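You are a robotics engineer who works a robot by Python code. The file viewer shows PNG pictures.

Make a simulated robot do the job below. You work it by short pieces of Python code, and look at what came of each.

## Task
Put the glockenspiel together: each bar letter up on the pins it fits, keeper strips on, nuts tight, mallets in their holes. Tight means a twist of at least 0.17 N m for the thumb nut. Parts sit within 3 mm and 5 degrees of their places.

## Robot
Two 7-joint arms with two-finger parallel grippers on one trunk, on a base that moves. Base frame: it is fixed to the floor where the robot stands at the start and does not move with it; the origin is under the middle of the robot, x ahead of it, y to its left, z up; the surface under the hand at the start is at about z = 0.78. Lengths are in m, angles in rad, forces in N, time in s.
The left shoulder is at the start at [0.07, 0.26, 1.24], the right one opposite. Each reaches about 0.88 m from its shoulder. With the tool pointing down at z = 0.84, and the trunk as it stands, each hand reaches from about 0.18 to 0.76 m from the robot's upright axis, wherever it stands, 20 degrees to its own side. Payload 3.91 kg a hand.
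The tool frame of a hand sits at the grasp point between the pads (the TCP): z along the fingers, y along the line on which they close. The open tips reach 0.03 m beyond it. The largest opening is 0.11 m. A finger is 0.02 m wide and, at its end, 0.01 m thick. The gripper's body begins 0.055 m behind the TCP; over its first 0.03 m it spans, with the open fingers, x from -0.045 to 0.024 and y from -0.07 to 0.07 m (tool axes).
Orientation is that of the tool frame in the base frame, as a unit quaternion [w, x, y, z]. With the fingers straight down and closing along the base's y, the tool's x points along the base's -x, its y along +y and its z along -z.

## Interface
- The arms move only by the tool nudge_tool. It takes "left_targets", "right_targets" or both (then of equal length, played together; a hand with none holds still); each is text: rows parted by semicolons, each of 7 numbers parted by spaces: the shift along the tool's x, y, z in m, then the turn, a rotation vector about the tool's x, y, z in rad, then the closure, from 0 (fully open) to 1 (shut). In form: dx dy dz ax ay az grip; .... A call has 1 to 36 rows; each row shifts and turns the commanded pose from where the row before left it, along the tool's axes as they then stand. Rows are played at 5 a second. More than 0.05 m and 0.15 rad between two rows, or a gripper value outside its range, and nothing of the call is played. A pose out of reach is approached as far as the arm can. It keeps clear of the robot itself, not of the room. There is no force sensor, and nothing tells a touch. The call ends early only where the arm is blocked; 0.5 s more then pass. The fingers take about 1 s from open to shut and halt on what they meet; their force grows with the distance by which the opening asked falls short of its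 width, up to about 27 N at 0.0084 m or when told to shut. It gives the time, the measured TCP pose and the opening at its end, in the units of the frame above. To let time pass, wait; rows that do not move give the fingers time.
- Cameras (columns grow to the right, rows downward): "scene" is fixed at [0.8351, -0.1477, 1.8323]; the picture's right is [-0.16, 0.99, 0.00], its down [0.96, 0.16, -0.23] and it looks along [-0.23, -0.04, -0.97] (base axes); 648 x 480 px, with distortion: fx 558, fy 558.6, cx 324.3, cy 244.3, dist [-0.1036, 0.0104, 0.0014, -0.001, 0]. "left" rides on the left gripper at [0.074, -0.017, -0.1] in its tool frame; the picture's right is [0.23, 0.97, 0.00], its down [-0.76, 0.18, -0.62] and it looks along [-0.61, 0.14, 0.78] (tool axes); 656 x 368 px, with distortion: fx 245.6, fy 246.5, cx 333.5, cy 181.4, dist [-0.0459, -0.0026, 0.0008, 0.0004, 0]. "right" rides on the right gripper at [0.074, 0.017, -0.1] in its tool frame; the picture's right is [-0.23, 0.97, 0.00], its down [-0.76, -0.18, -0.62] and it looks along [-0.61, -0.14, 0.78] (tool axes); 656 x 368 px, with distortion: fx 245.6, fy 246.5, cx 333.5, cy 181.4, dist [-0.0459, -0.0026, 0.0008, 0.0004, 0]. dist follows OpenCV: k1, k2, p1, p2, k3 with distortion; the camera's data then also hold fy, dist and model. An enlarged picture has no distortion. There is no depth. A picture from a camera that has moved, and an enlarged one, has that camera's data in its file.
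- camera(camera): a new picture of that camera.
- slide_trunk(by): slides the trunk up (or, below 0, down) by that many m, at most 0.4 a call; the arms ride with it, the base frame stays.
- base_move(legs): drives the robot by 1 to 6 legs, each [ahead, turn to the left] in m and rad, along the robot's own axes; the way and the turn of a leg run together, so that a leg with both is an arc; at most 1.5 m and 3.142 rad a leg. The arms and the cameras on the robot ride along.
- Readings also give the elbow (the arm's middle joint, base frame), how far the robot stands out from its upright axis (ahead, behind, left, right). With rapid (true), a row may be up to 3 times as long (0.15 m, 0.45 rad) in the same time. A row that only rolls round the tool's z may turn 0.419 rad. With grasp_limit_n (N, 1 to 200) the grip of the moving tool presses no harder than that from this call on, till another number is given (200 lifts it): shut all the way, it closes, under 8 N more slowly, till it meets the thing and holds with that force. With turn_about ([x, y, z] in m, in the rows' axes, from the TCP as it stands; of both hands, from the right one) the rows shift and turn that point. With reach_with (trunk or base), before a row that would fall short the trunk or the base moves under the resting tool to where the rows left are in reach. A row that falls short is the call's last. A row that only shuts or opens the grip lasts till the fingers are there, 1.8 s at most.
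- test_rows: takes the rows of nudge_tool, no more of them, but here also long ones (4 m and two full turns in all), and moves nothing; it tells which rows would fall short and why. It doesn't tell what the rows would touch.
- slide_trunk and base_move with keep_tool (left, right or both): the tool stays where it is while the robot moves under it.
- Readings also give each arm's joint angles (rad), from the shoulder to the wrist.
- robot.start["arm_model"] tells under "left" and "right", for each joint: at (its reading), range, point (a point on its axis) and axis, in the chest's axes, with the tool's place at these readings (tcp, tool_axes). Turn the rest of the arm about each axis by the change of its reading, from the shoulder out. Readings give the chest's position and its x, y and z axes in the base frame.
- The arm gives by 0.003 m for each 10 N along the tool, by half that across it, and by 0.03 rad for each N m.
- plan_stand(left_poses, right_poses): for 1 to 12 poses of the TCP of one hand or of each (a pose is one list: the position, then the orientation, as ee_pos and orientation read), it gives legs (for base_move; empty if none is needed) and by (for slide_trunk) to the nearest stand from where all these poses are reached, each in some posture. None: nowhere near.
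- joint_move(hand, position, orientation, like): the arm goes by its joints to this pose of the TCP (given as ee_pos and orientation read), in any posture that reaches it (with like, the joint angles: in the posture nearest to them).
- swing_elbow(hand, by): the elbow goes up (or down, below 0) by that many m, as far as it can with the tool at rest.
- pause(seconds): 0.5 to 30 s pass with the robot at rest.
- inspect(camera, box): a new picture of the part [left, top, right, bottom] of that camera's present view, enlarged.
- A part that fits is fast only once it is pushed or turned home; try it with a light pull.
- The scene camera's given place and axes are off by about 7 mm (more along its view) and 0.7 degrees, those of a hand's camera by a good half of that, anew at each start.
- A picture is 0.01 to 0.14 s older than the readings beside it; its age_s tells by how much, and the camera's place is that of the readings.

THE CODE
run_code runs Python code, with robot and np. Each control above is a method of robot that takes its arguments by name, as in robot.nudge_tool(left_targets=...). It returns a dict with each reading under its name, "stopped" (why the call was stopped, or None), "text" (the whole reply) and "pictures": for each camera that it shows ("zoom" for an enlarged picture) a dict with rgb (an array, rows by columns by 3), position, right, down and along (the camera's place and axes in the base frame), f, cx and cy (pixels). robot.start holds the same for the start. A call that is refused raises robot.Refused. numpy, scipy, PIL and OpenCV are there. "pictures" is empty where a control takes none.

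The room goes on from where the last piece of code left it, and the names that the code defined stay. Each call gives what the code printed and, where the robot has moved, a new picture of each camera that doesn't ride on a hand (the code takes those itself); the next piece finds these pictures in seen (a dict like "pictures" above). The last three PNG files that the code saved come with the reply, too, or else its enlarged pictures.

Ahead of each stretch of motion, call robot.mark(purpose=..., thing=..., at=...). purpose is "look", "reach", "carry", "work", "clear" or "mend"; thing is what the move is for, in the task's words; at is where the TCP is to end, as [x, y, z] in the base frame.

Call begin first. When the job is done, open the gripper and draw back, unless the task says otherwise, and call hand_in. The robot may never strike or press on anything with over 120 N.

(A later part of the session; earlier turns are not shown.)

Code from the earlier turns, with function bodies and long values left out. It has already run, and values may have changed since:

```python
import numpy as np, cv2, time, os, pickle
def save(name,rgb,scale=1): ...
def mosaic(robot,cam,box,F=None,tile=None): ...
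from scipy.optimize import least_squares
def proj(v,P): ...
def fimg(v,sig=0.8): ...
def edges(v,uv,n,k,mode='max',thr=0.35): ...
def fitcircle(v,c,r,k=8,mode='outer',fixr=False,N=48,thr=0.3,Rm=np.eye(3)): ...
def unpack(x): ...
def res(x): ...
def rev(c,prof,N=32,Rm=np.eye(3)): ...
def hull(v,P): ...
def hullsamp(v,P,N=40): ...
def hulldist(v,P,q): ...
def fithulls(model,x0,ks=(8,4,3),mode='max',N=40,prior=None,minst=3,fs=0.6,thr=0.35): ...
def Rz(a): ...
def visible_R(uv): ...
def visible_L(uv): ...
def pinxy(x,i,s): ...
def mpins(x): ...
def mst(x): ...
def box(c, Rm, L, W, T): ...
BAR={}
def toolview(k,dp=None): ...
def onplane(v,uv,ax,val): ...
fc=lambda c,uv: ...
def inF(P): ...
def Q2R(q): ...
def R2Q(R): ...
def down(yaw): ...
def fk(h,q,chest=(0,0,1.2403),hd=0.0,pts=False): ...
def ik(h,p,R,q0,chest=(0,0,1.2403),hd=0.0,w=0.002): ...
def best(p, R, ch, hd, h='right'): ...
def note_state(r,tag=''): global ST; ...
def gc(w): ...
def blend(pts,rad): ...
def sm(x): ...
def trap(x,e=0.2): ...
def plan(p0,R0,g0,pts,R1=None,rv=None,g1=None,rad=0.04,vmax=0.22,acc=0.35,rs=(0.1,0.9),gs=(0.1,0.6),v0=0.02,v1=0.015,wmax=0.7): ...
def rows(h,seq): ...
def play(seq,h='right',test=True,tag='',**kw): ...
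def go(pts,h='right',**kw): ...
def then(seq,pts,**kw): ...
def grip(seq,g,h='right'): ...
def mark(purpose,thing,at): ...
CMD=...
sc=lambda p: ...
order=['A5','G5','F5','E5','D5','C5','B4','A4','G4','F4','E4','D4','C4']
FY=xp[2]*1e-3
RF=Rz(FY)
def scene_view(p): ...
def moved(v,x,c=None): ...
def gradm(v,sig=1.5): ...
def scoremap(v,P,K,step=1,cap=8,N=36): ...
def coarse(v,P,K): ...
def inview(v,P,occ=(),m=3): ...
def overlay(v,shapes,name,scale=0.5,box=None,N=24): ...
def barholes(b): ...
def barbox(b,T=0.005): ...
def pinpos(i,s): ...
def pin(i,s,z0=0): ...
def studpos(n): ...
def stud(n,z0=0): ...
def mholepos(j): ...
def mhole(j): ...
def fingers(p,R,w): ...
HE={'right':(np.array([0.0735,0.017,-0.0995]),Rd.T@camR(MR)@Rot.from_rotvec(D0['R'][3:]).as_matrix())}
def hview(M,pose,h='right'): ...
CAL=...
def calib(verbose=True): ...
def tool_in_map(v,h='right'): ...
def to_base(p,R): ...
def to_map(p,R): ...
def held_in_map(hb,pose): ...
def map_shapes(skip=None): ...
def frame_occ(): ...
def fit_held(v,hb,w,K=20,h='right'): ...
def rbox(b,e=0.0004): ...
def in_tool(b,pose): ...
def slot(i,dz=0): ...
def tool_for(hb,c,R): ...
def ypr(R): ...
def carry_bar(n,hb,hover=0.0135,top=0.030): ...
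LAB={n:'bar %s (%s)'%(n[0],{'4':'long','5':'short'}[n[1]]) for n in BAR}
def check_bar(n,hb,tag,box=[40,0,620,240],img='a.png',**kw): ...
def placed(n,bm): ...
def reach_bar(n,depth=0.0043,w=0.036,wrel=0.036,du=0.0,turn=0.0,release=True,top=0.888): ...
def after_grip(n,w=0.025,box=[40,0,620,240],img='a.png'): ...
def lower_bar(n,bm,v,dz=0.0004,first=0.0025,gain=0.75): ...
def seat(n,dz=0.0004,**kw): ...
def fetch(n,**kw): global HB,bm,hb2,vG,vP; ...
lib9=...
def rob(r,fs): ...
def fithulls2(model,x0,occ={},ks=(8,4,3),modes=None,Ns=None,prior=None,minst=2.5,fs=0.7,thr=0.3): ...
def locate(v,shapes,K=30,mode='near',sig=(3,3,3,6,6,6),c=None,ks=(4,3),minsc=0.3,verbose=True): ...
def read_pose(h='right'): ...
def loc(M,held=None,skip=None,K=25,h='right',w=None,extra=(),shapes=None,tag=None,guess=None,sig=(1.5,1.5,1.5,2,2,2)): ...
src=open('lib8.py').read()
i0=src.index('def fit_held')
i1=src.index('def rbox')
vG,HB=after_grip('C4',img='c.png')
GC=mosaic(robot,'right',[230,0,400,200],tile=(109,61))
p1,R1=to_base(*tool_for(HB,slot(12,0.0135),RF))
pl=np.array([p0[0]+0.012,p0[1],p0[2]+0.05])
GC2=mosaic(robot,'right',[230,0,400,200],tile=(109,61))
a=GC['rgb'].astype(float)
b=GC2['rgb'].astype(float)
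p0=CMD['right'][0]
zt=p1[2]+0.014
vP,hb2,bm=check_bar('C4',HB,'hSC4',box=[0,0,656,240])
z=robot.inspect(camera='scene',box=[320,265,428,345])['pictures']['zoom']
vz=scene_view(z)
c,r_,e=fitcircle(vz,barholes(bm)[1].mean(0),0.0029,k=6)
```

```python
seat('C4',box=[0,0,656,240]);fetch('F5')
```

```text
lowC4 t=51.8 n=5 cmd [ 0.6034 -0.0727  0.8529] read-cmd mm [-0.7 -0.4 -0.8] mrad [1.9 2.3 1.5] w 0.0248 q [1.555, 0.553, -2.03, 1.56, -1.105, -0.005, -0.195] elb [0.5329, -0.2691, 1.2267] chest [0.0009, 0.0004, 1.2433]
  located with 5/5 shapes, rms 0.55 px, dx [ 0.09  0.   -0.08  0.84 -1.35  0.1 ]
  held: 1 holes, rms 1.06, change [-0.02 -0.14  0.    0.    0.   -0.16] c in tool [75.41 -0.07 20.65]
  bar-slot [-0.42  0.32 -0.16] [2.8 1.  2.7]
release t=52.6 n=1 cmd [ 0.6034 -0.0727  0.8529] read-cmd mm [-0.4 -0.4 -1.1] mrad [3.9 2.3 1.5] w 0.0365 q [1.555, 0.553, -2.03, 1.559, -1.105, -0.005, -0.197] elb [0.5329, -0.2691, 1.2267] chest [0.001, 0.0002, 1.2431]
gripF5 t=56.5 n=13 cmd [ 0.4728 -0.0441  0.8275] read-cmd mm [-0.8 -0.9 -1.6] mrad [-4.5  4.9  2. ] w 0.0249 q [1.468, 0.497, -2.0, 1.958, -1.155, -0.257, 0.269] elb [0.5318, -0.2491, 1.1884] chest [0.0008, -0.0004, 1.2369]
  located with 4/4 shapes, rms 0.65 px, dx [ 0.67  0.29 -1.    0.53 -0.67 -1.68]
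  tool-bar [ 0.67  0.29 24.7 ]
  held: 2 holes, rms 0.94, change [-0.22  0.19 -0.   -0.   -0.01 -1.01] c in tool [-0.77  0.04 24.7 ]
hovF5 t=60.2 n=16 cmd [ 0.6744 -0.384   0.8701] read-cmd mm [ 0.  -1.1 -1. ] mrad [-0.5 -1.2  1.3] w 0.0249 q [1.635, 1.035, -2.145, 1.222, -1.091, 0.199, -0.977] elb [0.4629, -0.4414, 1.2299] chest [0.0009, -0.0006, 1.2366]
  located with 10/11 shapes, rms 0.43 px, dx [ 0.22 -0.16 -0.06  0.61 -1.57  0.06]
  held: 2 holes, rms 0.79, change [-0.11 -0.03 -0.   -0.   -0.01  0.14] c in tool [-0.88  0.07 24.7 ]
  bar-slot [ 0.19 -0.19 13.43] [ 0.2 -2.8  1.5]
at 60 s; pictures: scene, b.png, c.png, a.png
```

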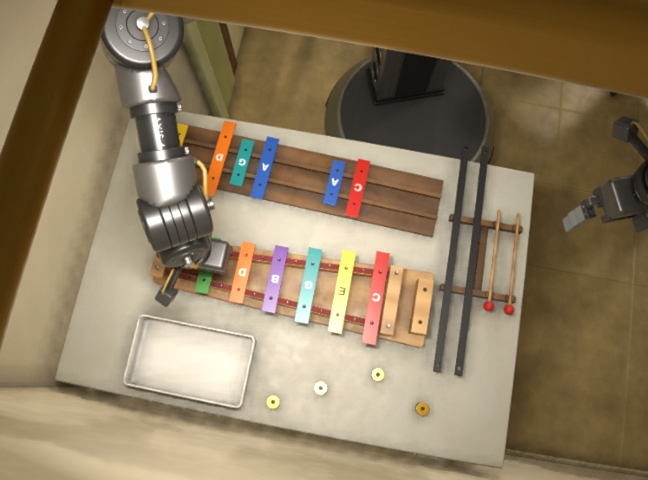

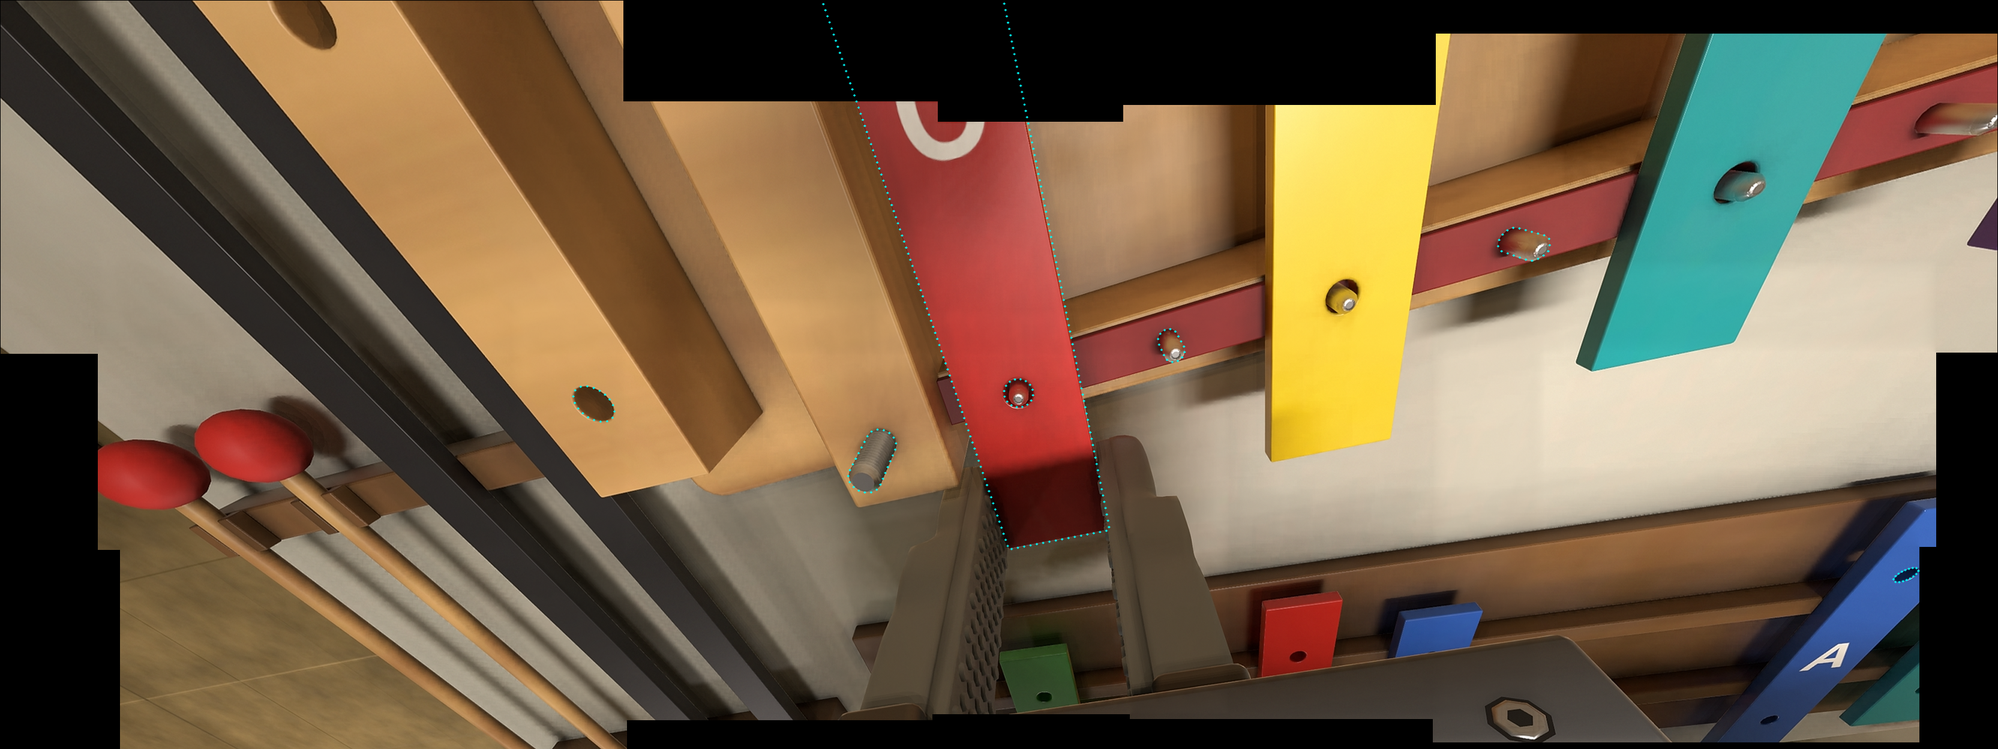

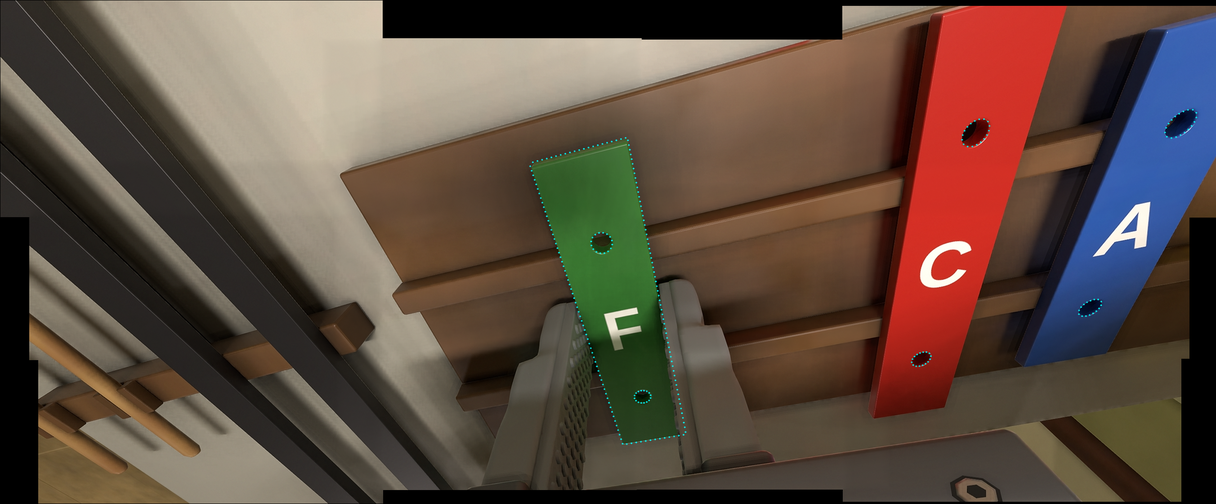

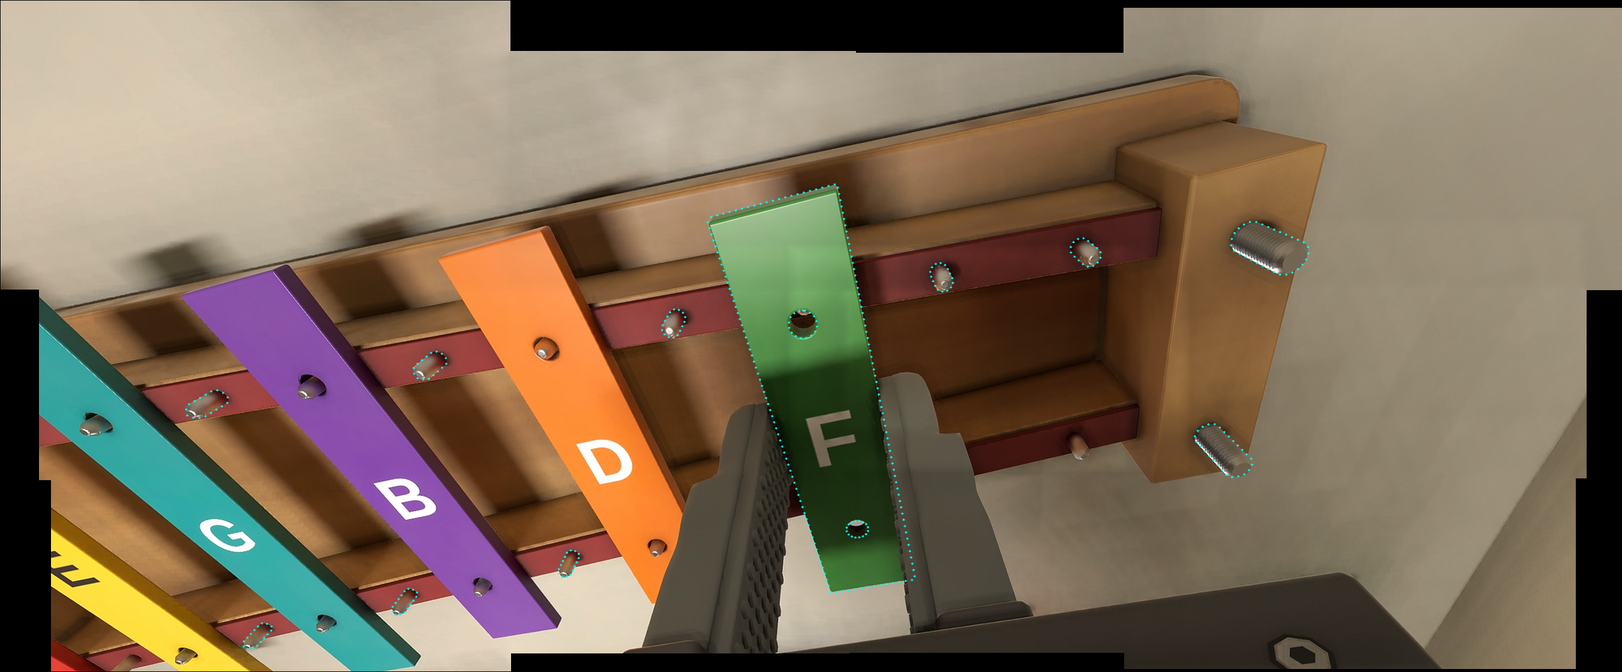

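```python
seat('F5')
def fetch_long(n):
    global vG,HB,vP,hb2,bm
    L=BAR[n]['L']
    play(reach_bar(n,depth=0.006,w=0.108,turn=-np.pi/2,wrel=WREL),tag='grip'+n,grasp_limit_n=12);assert abs(ST['right_grip_width']-L)<0.002
    vG,HB=after_grip(n,w=L,img='c.png')
    play(carry_bar(n,HB,top=0.036),tag='hov'+n)
    vP,hb2,bm=check_bar(n,HB,'hS'+n)
def check_bar(n,hb,tag,box=[40,0,620,240],img='a.png',**kw):
    M=mosaic(robot,'right',box,tile=(164,92));v=loc(M,held=hb,skip=n,tag=tag)
    hb2,bm=fit_held(v,hb,ST['right_grip_width'],**kw);print('  bar-slot',((bm['c']-slot(BAR[n]['i']))@RF*1e3).round(2),ypr(RF.T@bm['R']))
    overlay(v,v['used']+barholes(bm)+[rbox(bm)],img,0.6);return v,hb2,bm
WREL=0.036
fetch_long('A5')
```

```text
lowF5 t=61.6 n=5 cmd [ 0.6742 -0.3839  0.8571] read-cmd mm [-0.4 -0.8  0.6] mrad [-0.5 -1.2  2.4] w 0.0249 q [1.602, 1.028, -2.142, 1.21, -1.065, 0.197, -0.974] elb [0.4682, -0.4369, 1.2289] chest [0.001, -0.0006, 1.2365]
  located with 10/10 shapes, rms 0.45 px, dx [-0.36  0.56  0.38  0.47 -1.41 -0.17]
  held: 2 holes, rms 1.06, change [-0.03  0.01 -0.   -0.   -0.01 -0.06] c in tool [-0.92  0.06 24.71]
  bar-slot [-0.59  0.67  0.84] [ 0.1 -2.7  1.2]
release t=62.1 n=1 cmd [ 0.6742 -0.3839  0.8571] read-cmd mm [-0.1 -1.   0.3] mrad [-0.5 -1.2  2.4] w 0.0356 q [1.6, 1.026, -2.142, 1.204, -1.063, 0.199, -0.976] elb [0.4691, -0.4336, 1.2287] chest [0.0008, -0.0005, 1.2366]
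gripA5 t=68.0 n=21 cmd [ 0.464  -0.1847  0.8257] read-cmd mm [ 0.  -0.6 -0.2] mrad [-3.4  3.7  5.4] w 0.0927 q [1.401, 0.909, -1.97, 2.133, -1.162, -0.365, 1.578] elb [0.484, -0.399, 1.1874] chest [-0.0007, 0.0002, 1.241]
  located with 2/2 shapes, rms 0.30 px, dx [ 0.9   0.33  0.44  0.07 -0.75  0.62]
  tool-bar [ 0.9   0.33 24.44]
  held: 2 holes, rms 0.57, change [ 0.81  0.88  0.    0.01 -0.    1.17] c in tool [-0.58 -0.01 24.44]
hovA5 t=71.5 n=15 cmd [ 0.6724 -0.4466  0.8698] read-cmd mm [-1.  -1.3 -0.9] mrad [-2.8  0.9  2.4] w 0.0927 q [1.578, 1.096, -2.072, 1.072, -1.136, 0.229, 0.389] elb [0.4519, -0.4553, 1.2242] chest [-0.0006, -0.0008, 1.2375]
  located with 5/6 shapes, rms 0.33 px, dx [-0.17  0.38 -0.35  0.04  1.51 -0.71]
  held: 2 holes, rms 0.46, change [-0.12  0.05  0.    0.01 -0.    0.17] c in tool [-0.63  0.11 24.43]
  bar-slot [-0.35  0.35 13.15] [-2.8  2.3  1.9]
at 72 s; pictures: scene, b.png, c.png, a.png
```

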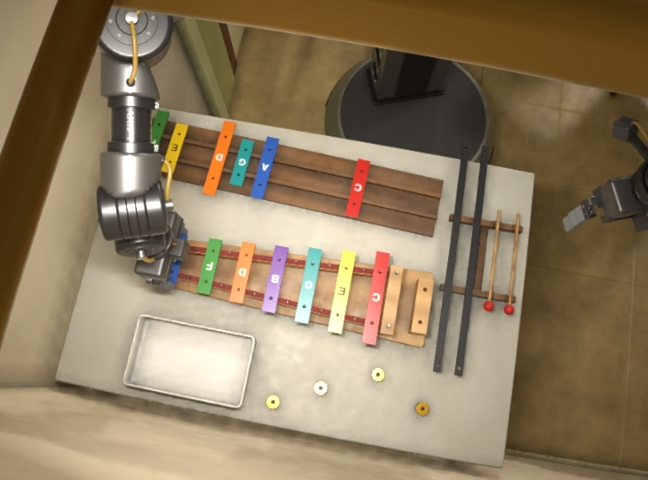

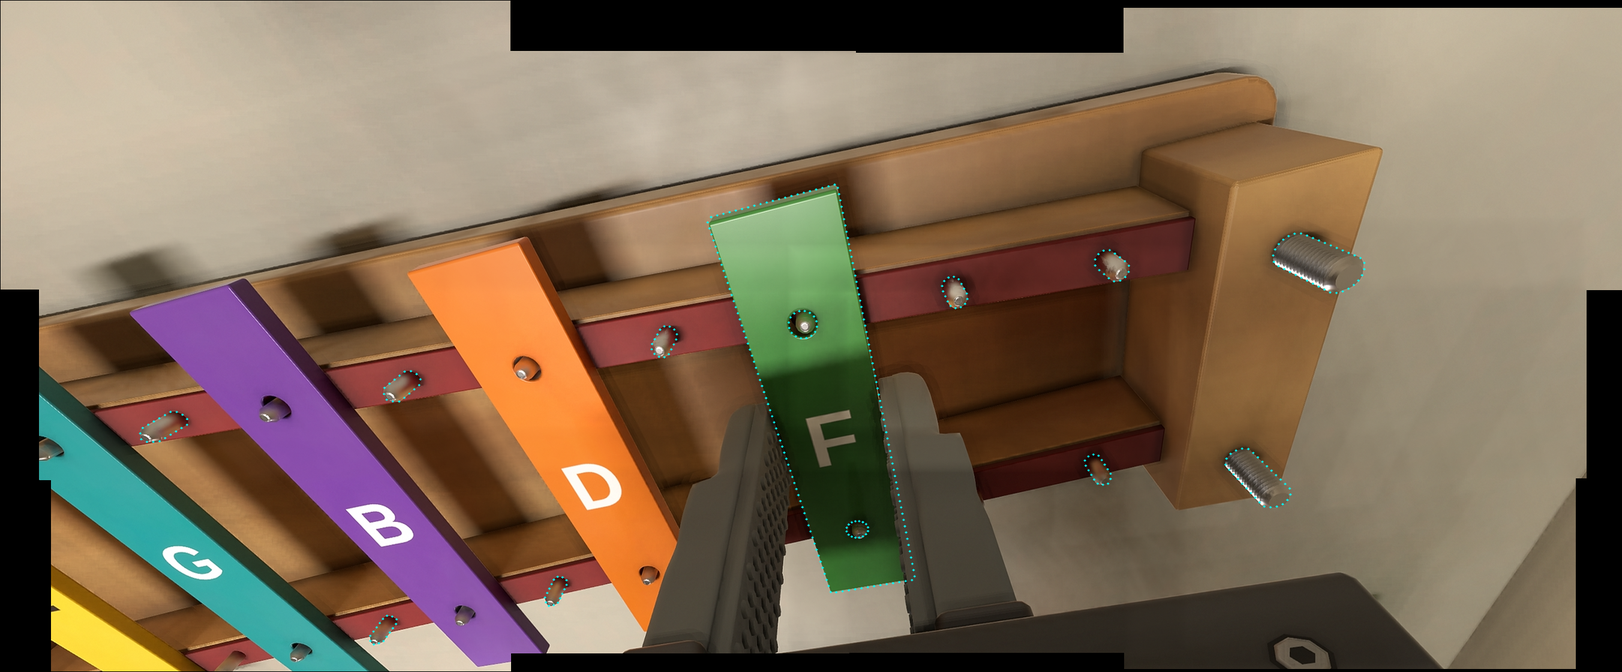

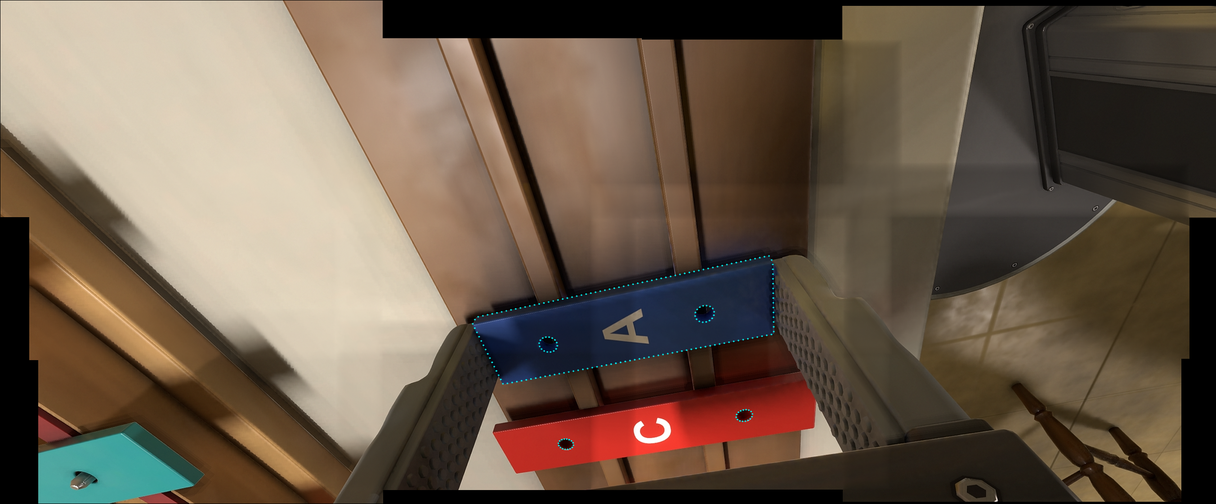

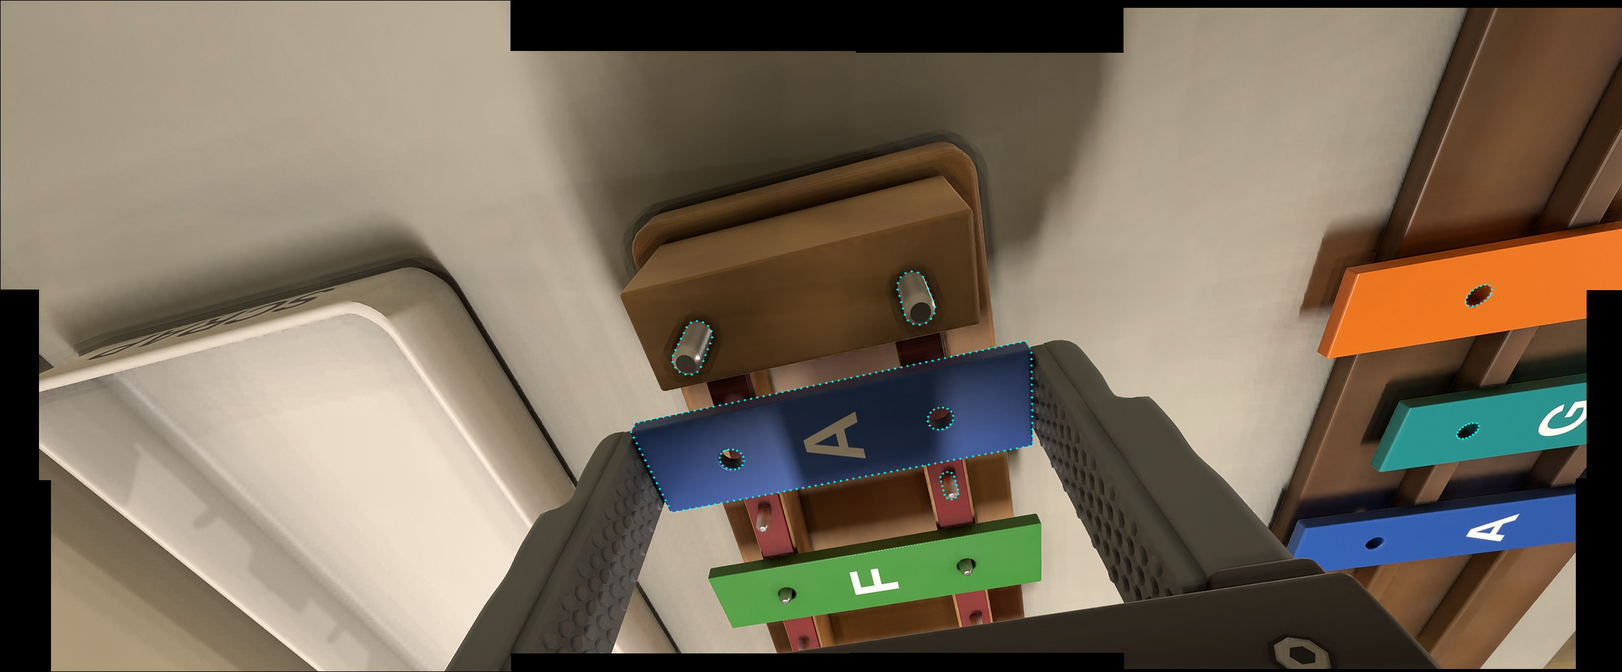

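```python
seat('A5')
WREL=0.108
def fetch_long(n):
    global vG,HB,vP,hb2,bm
    L=BAR[n]['L']
    play(reach_bar(n,depth=0.006,w=0.11,turn=-np.pi/2,wrel=WREL),tag='grip'+n,grasp_limit_n=12);assert abs(ST['right_grip_width']-L)<0.002
    vG,HB=after_grip(n,w=L,img='c.png')
    play(carry_bar(n,HB,top=0.032),tag='hov'+n)
    vP,hb2,bm=check_bar(n,HB,'hS'+n)
fetch_long('G5')
```

```text
lowA5 t=72.7 n=4 cmd [ 0.6727 -0.4469  0.8571] read-cmd mm [ 0.3  0.  -1. ] mrad [-2.8  0.9  3.9] w 0.0927 q [1.543, 1.084, -2.068, 1.045, -1.107, 0.237, 0.386] elb [0.4556, -0.4542, 1.2163] chest [-0.0005, -0.0009, 1.2375]
  located with 5/6 shapes, rms 0.38 px, dx [ 0.61  0.08  0.24  0.1   1.64 -0.74]
  held: 2 holes, rms 0.57, change [ 0.12  0.03 -0.   -0.   -0.   -0.35] c in tool [-0.66 -0.01 24.43]
  bar-slot [ 0.8  -0.16  0.99] [-2.8  2.4  1.5]
release t=73.2 n=1 cmd [ 0.6727 -0.4469  0.8571] read-cmd mm [ 0.2 -1.  -0.9] mrad [-2.8  0.9  3.9] w 0.1074 q [1.543, 1.084, -2.068, 1.049, -1.107, 0.237, 0.386] elb [0.4541, -0.4543, 1.2163] chest [-0.0008, -0.0008, 1.2375]
gripG5 t=77.5 n=14 cmd [ 0.4526 -0.3722  0.8256] read-cmd mm [ 0.7 -1.6  0.5] mrad [ 2.2  0.7 -0.3] w 0.0982 q [1.417, 1.443, -2.042, 2.065, -1.014, -0.297, 0.953] elb [0.3491, -0.5446, 1.2172] chest [-0.0, -0.0007, 1.2415]
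  located with 4/4 shapes, rms 0.42 px, dx [-0.37 -0.22  0.16  0.2  -0.24 -0.19]
  tool-bar [-0.37 -0.22 24.16]
  held: 1 holes, rms 0.48, change [-0.37  0.22  0.    0.01 -0.    3.01] c in tool [-0.4   0.01 24.16]
hovG5 t=80.5 n=13 cmd [ 0.6729 -0.4156  0.8695] read-cmd mm [-1.5 -0.9  0.3] mrad [-0.1  3.  -0.6] w 0.0982 q [1.538, 1.086, -1.984, 1.136, -1.161, 0.169, 0.463] elb [0.454, -0.453, 1.2222] chest [-0.0, -0.0008, 1.2419]
  located with 6/6 shapes, rms 0.36 px, dx [-1.14  0.2   0.76  0.28 -0.17  0.55]
  held: 2 holes, rms 0.53, change [-0.01  0.04  0.    0.01 -0.   -0.02] c in tool [-0.44  0.01 24.16]
  bar-slot [-1.22  0.21 14.26] [ 0.1  2.9 -0.1]
at 80 s; pictures: scene, b.png, c.png, a.png
```

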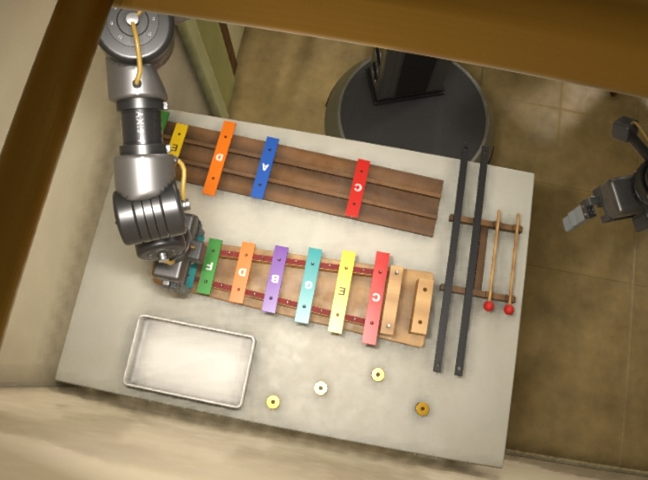

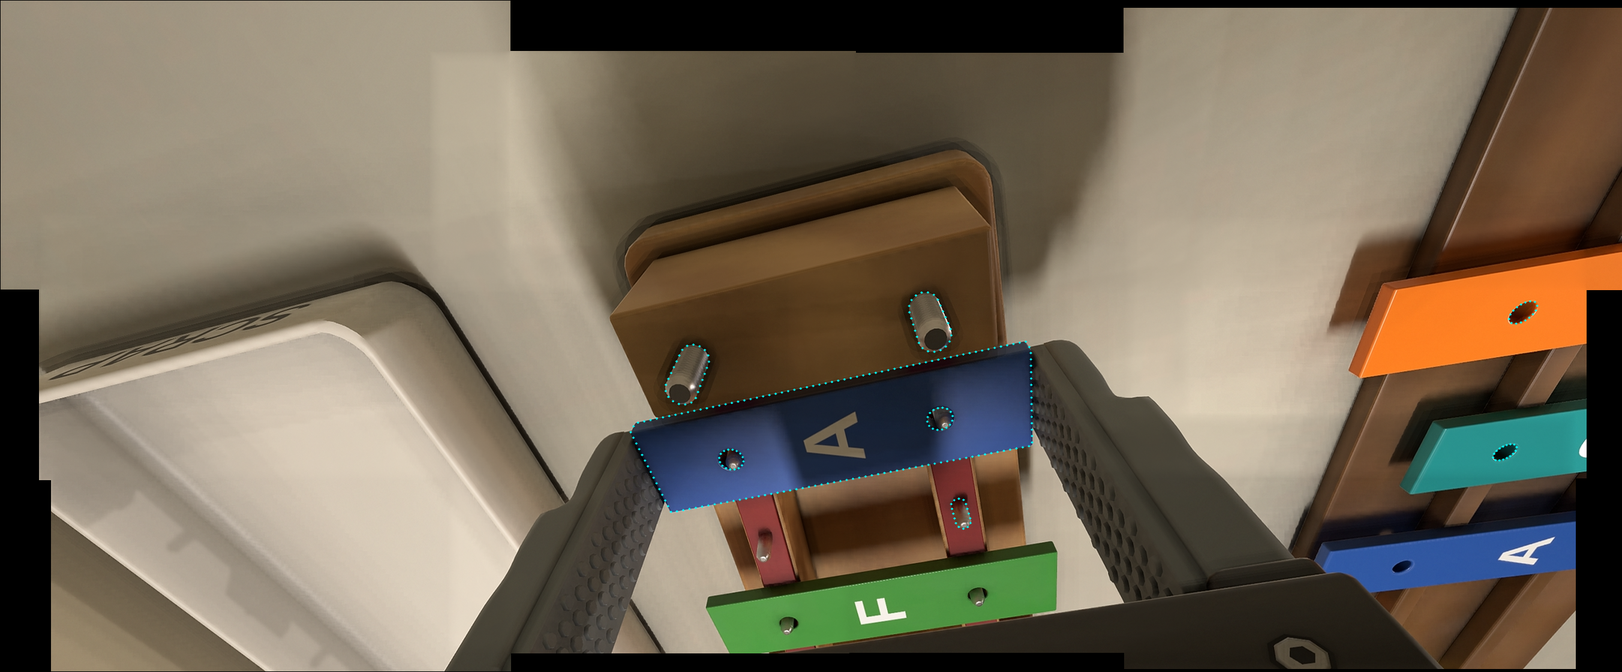

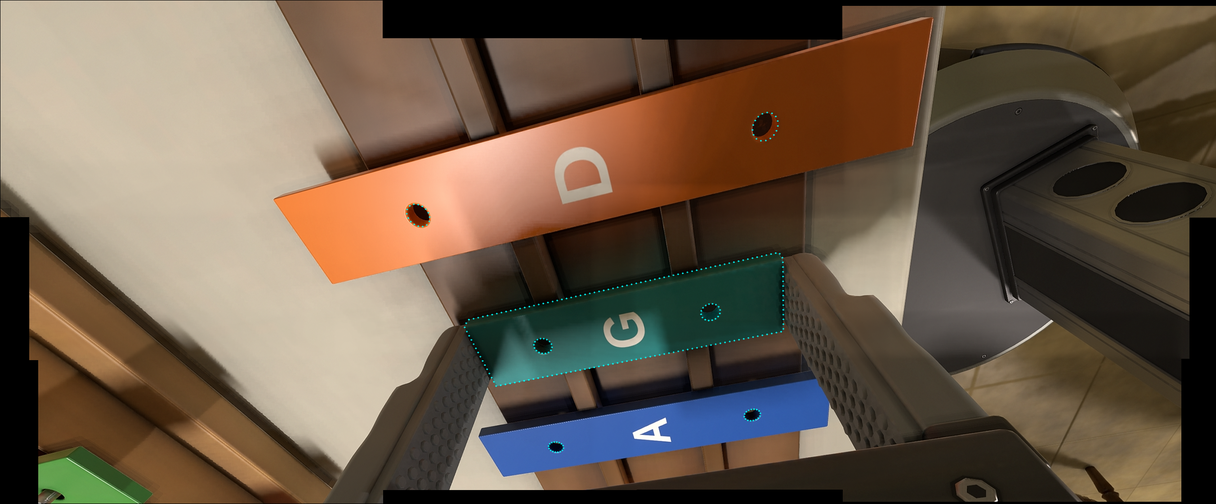

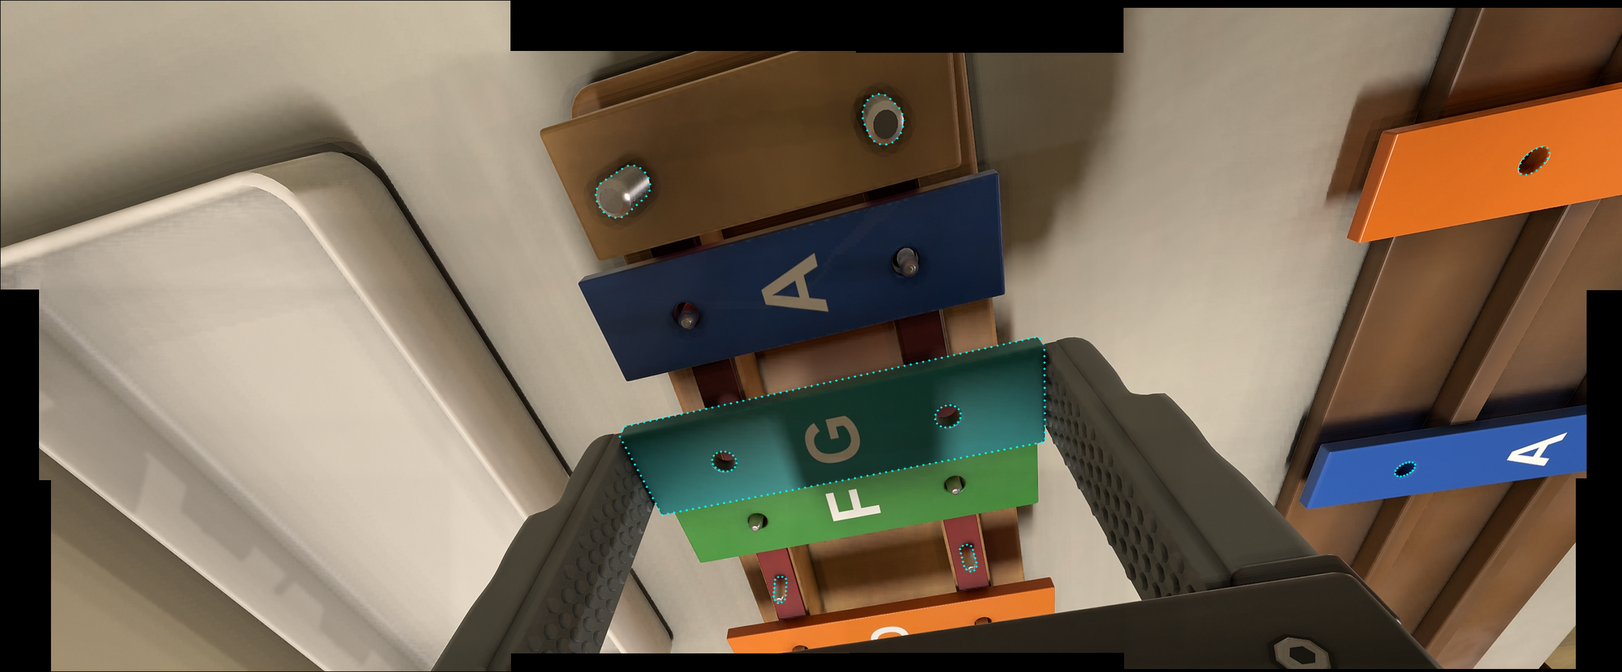

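```python
seat('G5')
t_,R_,hw,yo,tm,Rm=calib(False);HE['right']=(t_,R_);print(t_,tm)
play(reach_bar('E5',depth=0.0036,wrel=0.11),tag='gripE5',grasp_limit_n=12)
vG,HB=after_grip('E5',img='c.png')
def measure_placed(img='a.png'):
    M=mosaic(robot,'scene',[145,228,415,355]);v=scene_view(M);sh=[]
    for n in order:
        b=BAR[n]
        if not b.get('placed'): continue
        def bar(x): return dict(b,c=slot(b['i'])+np.r_[x[:2],0]*1e-3,yaw=FY+x[2]*1e-3)
        mod=lambda x:[(v,P) for P in barholes(bar(x))+[rbox(bar(x))]]
        x,e,Q=fithulls2(mod,np.zeros(3),ks=(5,3,2.5),modes=['outer','outer','max'],Ns=[24,24,160],prior=lambda x:x/[1,1,15])
        if e<0.7: b.update(c=bar(x)['c'],yaw=bar(x)['yaw'],meas=True)
        print(n,x.round(2),round(e,2),end=' | ');sh+=[P for _,P in mod(x)]
    overlay(v,sh,img,1.0);return v
vs=measure_placed()
```

```text
lowG5 t=81.7 n=5 cmd [ 0.6738 -0.4158  0.8557] read-cmd mm [ 0.1 -0.6 -0.4] mrad [-0.1  3.  -0.7] w 0.0982 q [1.501, 1.068, -1.984, 1.1, -1.129, 0.182, 0.452] elb [0.4586, -0.4506, 1.214] chest [0.0002, -0.0007, 1.2419]
  located with 3/3 shapes, rms 0.44 px, dx [-0.05 -0.6   0.71  0.37  0.53  0.27]
  held: 2 holes, rms 0.64, change [ 0.01 -0.05  0.    0.01 -0.   -0.13] c in tool [-0.39  0.   24.16]
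  bar-slot [ 0.8  -0.78  0.35] [ 0.2  3.6 -0.5]
[ 0.0726  0.0159 -0.0952] [ 0.0025 -0.0006 -0.0024]
release t=82.3 n=1 cmd [ 0.6738 -0.4158  0.8557] read-cmd mm [ 0.8 -1.2  0.6] mrad [-0.1  3.  -0.7] w 0.1099 q [1.503, 1.066, -1.984, 1.1, -1.131, 0.182, 0.454] elb [0.4586, -0.4506, 1.214] chest [0.0001, -0.0005, 1.2419]
gripE5 t=87.6 n=20 cmd [ 0.4439 -0.5129  0.8279] read-cmd mm [-0.3 -0.2  1.3] mrad [ 1.1 -2.8  1.4] w 0.0249 q [1.606, 1.717, -2.166, 1.801, -1.019, -0.126, -1.112] elb [0.2576, -0.5841, 1.2196] chest [0.0001, -0.0017, 1.2379]
  located with 5/5 shapes, rms 0.48 px, dx [-0.13  0.27  0.64  1.45  0.03  1.59]
  tool-bar [-0.13  0.27 27.04]
  held: 2 holes, rms 0.52, change [0.14 0.41 0.   0.   0.02 1.72] c in tool [ 0.21 -0.08 27.04]
A5 [ 0.23 -0.67  1.66] 0.43 | G5 [ 0.46 -0.62 -0.24] 0.26 | F5 [-0.55  0.35  1.07] 0.51 | D5 [-0.61  0.31  3.84] 0.44 | B4 [ 0.08 -0.09  0.58] 0.63 | G4 [ 0.24 -0.25  0.7 ] 1.34 | E4 [ 0.1  -0.4   1.18] 0.44 | C4 [-0.04  0.16  6.51] 0.49 |
at 88 s; pictures: scene, b.png, c.png, a.png
```

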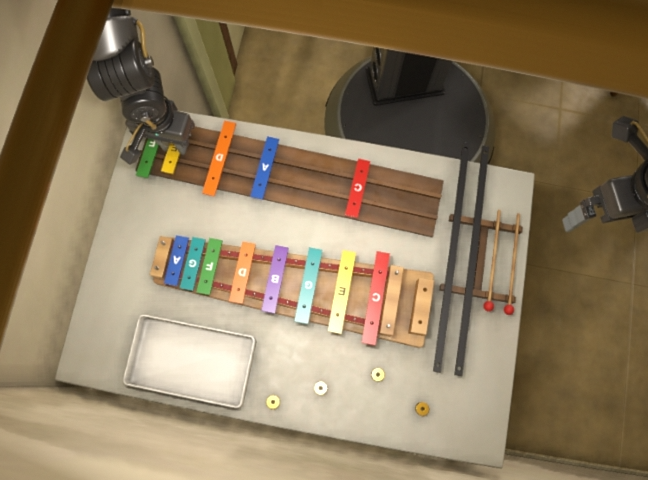

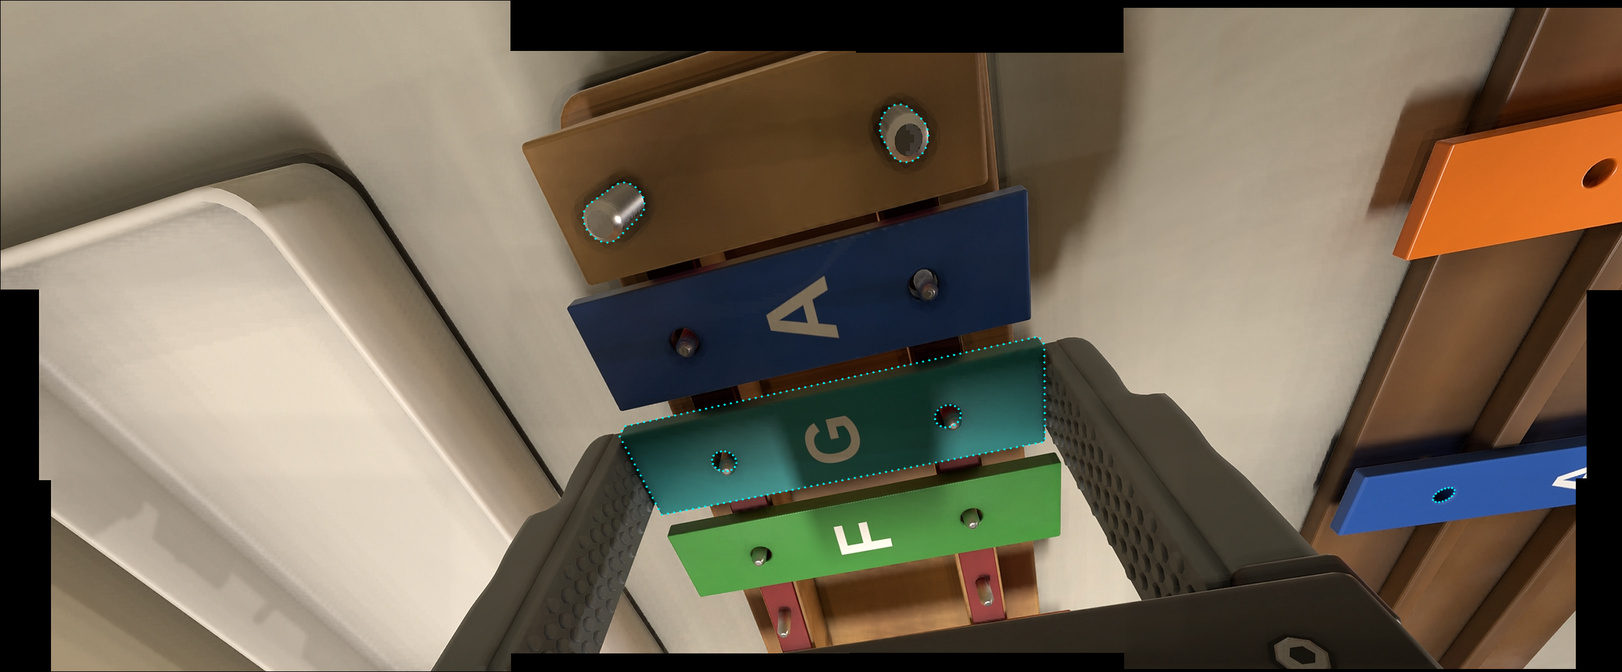

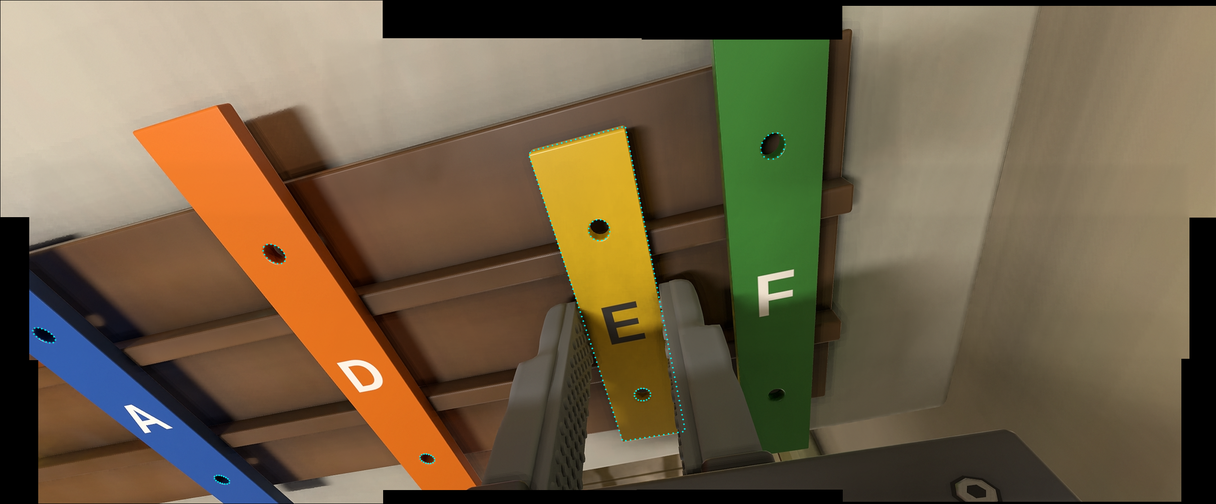

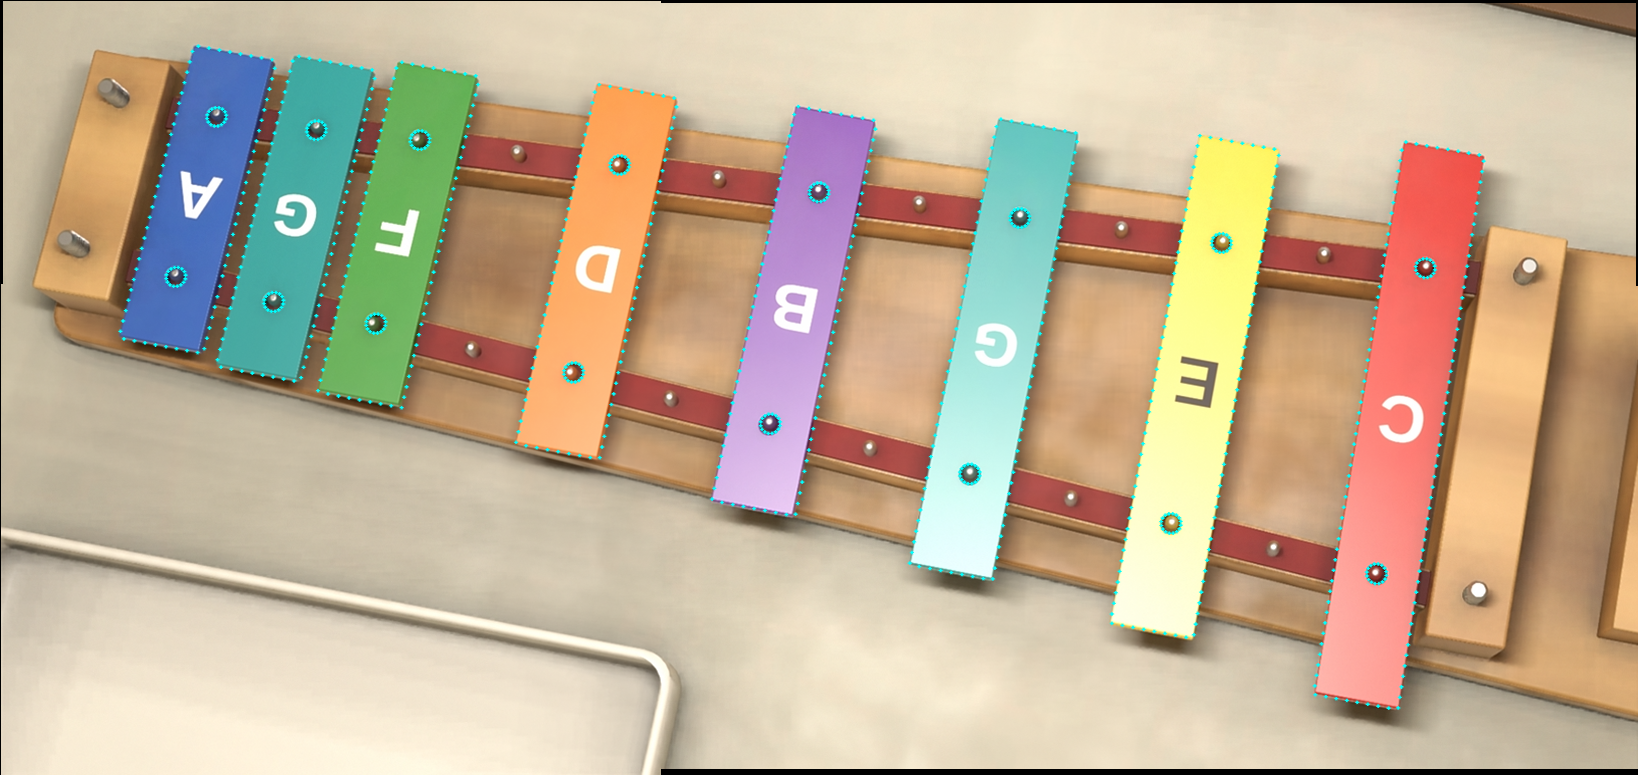

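```python
play(carry_bar('E5',HB),tag='hovE5')
vP,hb2,bm=check_bar('E5',HB,'hSE5')
```

```text
hovE5 t=90.9 n=14 cmd [ 0.6738 -0.3532  0.8726] read-cmd mm [-1.  -1.4 -0.5] mrad [ 4.5 -2.1 -5.2] w 0.0243 q [1.567, 1.026, -1.997, 1.264, -1.152, 0.124, -0.935] elb [0.4662, -0.4351, 1.2301] chest [0.0009, -0.0004, 1.2415]
  located with 17/18 shapes, rms 0.79 px, dx [-0.35 -0.59  0.56 -2.7  -0.86  1.25]
  held: 2 holes, rms 0.45, change [-0.07 -0.02  0.   -0.    0.02  0.39] c in tool [ 0.14 -0.05 27.04]
  bar-slot [-0.34 -0.57 14.06] [ 1.9 -2.9 -3.6]
at 91 s; pictures: scene, a.png
```

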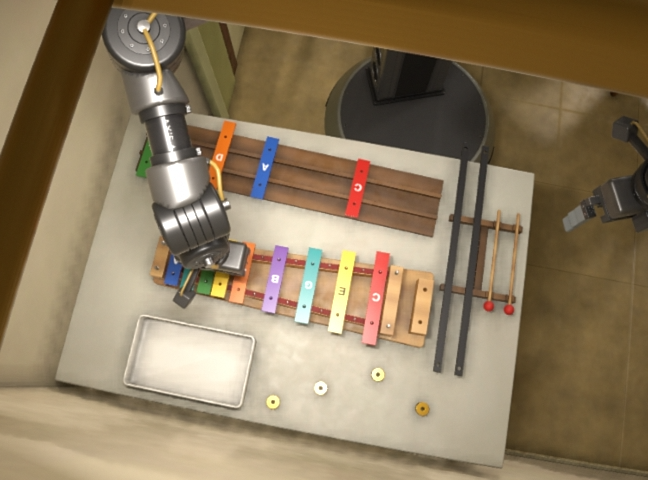

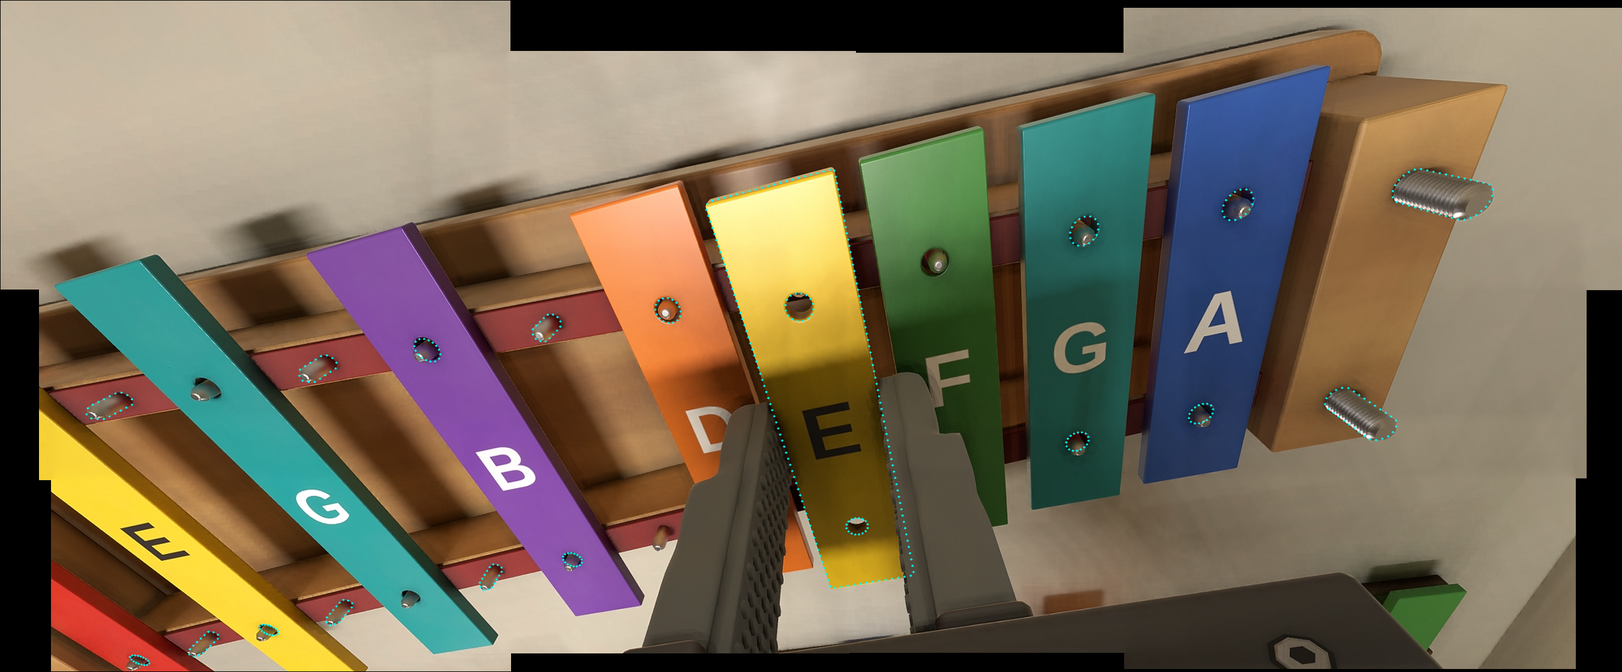

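```python
def seat_gap(n): seat(n,dz=0.030-hb2['c'][2]+0.0008)
def fetch(n,depth=0.0038,**kw):
    global vG,HB,vP,hb2,bm
    play(reach_bar(n,depth=depth,**kw),tag='grip'+n,grasp_limit_n=12);assert 0.0235<ST['right_grip_width']<0.026
    vG,HB=after_grip(n,img='c.png');assert 0.0245<HB['c'][2]<0.0275
    play(carry_bar(n,HB),tag='hov'+n)
    vP,hb2,bm=check_bar(n,HB,'hS'+n)
seat_gap('E5');fetch('C5')
```

```text
lowE5 t=92.3 n=4 cmd [ 0.6741 -0.3528  0.8623] read-cmd mm [ 0.5 -0.8  1. ] mrad [-3.5 -2.1  2. ] w 0.0243 q [1.543, 1.016, -1.998, 1.248, -1.131, 0.124, -0.944] elb [0.4713, -0.4321, 1.2217] chest [0.001, -0.0004, 1.2415]
  located with 15/15 shapes, rms 0.81 px, dx [-0.09  0.23  0.68  2.81  0.04 -0.33]
  held: 2 holes, rms 0.54, change [ 0.06 -0.01  0.    0.    0.02 -0.  ] c in tool [ 0.2  -0.04 27.04]
  bar-slot [0.2  0.61 3.88] [-0.7 -2.   4.8]
release t=93.8 n=1 cmd [ 0.6741 -0.3528  0.8623] read-cmd mm [ 0.5 -0.5  1. ] mrad [-1.5 -0.1  2. ] w 0.0356 q [1.543, 1.014, -1.998, 1.246, -1.131, 0.126, -0.946] elb [0.4723, -0.4309, 1.225] chest [0.0009, -0.0001, 1.2415]
gripC5 t=98.1 n=15 cmd [ 0.4669 -0.1379  0.828 ] read-cmd mm [-1.4  0.2 -0.1] mrad [-2.9 -2.7 -0.6] w 0.0249 q [1.445, 0.761, -2.002, 2.114, -1.164, -0.344, 0.145] elb [0.5093, -0.3479, 1.1879] chest [-0.0002, -0.0005, 1.2383]
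Traceback (most recent call last):
  File "code49", line 9, in <module>
    seat_gap('E5');fetch('C5')
                   ~~~~~^^^^^^
  File "code49", line 6, in fetch
    vG,HB=after_grip(n,img='c.png');assert 0.0245<HB['c'][2]<0.0275
          ~~~~~~~~~~^^^^^^^^^^^^^^^
  File "code35", line 17, in after_grip
    M=mosaic(robot,'right',box,tile=(164,92));v=loc(M,skip=n,tag='g'+n);pose=tool_in_map(v)
                                                ~~~^^^^^^^^^^^^^^^^^^^^
ValueError: operands could not be broadcast together with shapes (0,) (3,)
at 98 s; pictures: scene, b.png
```

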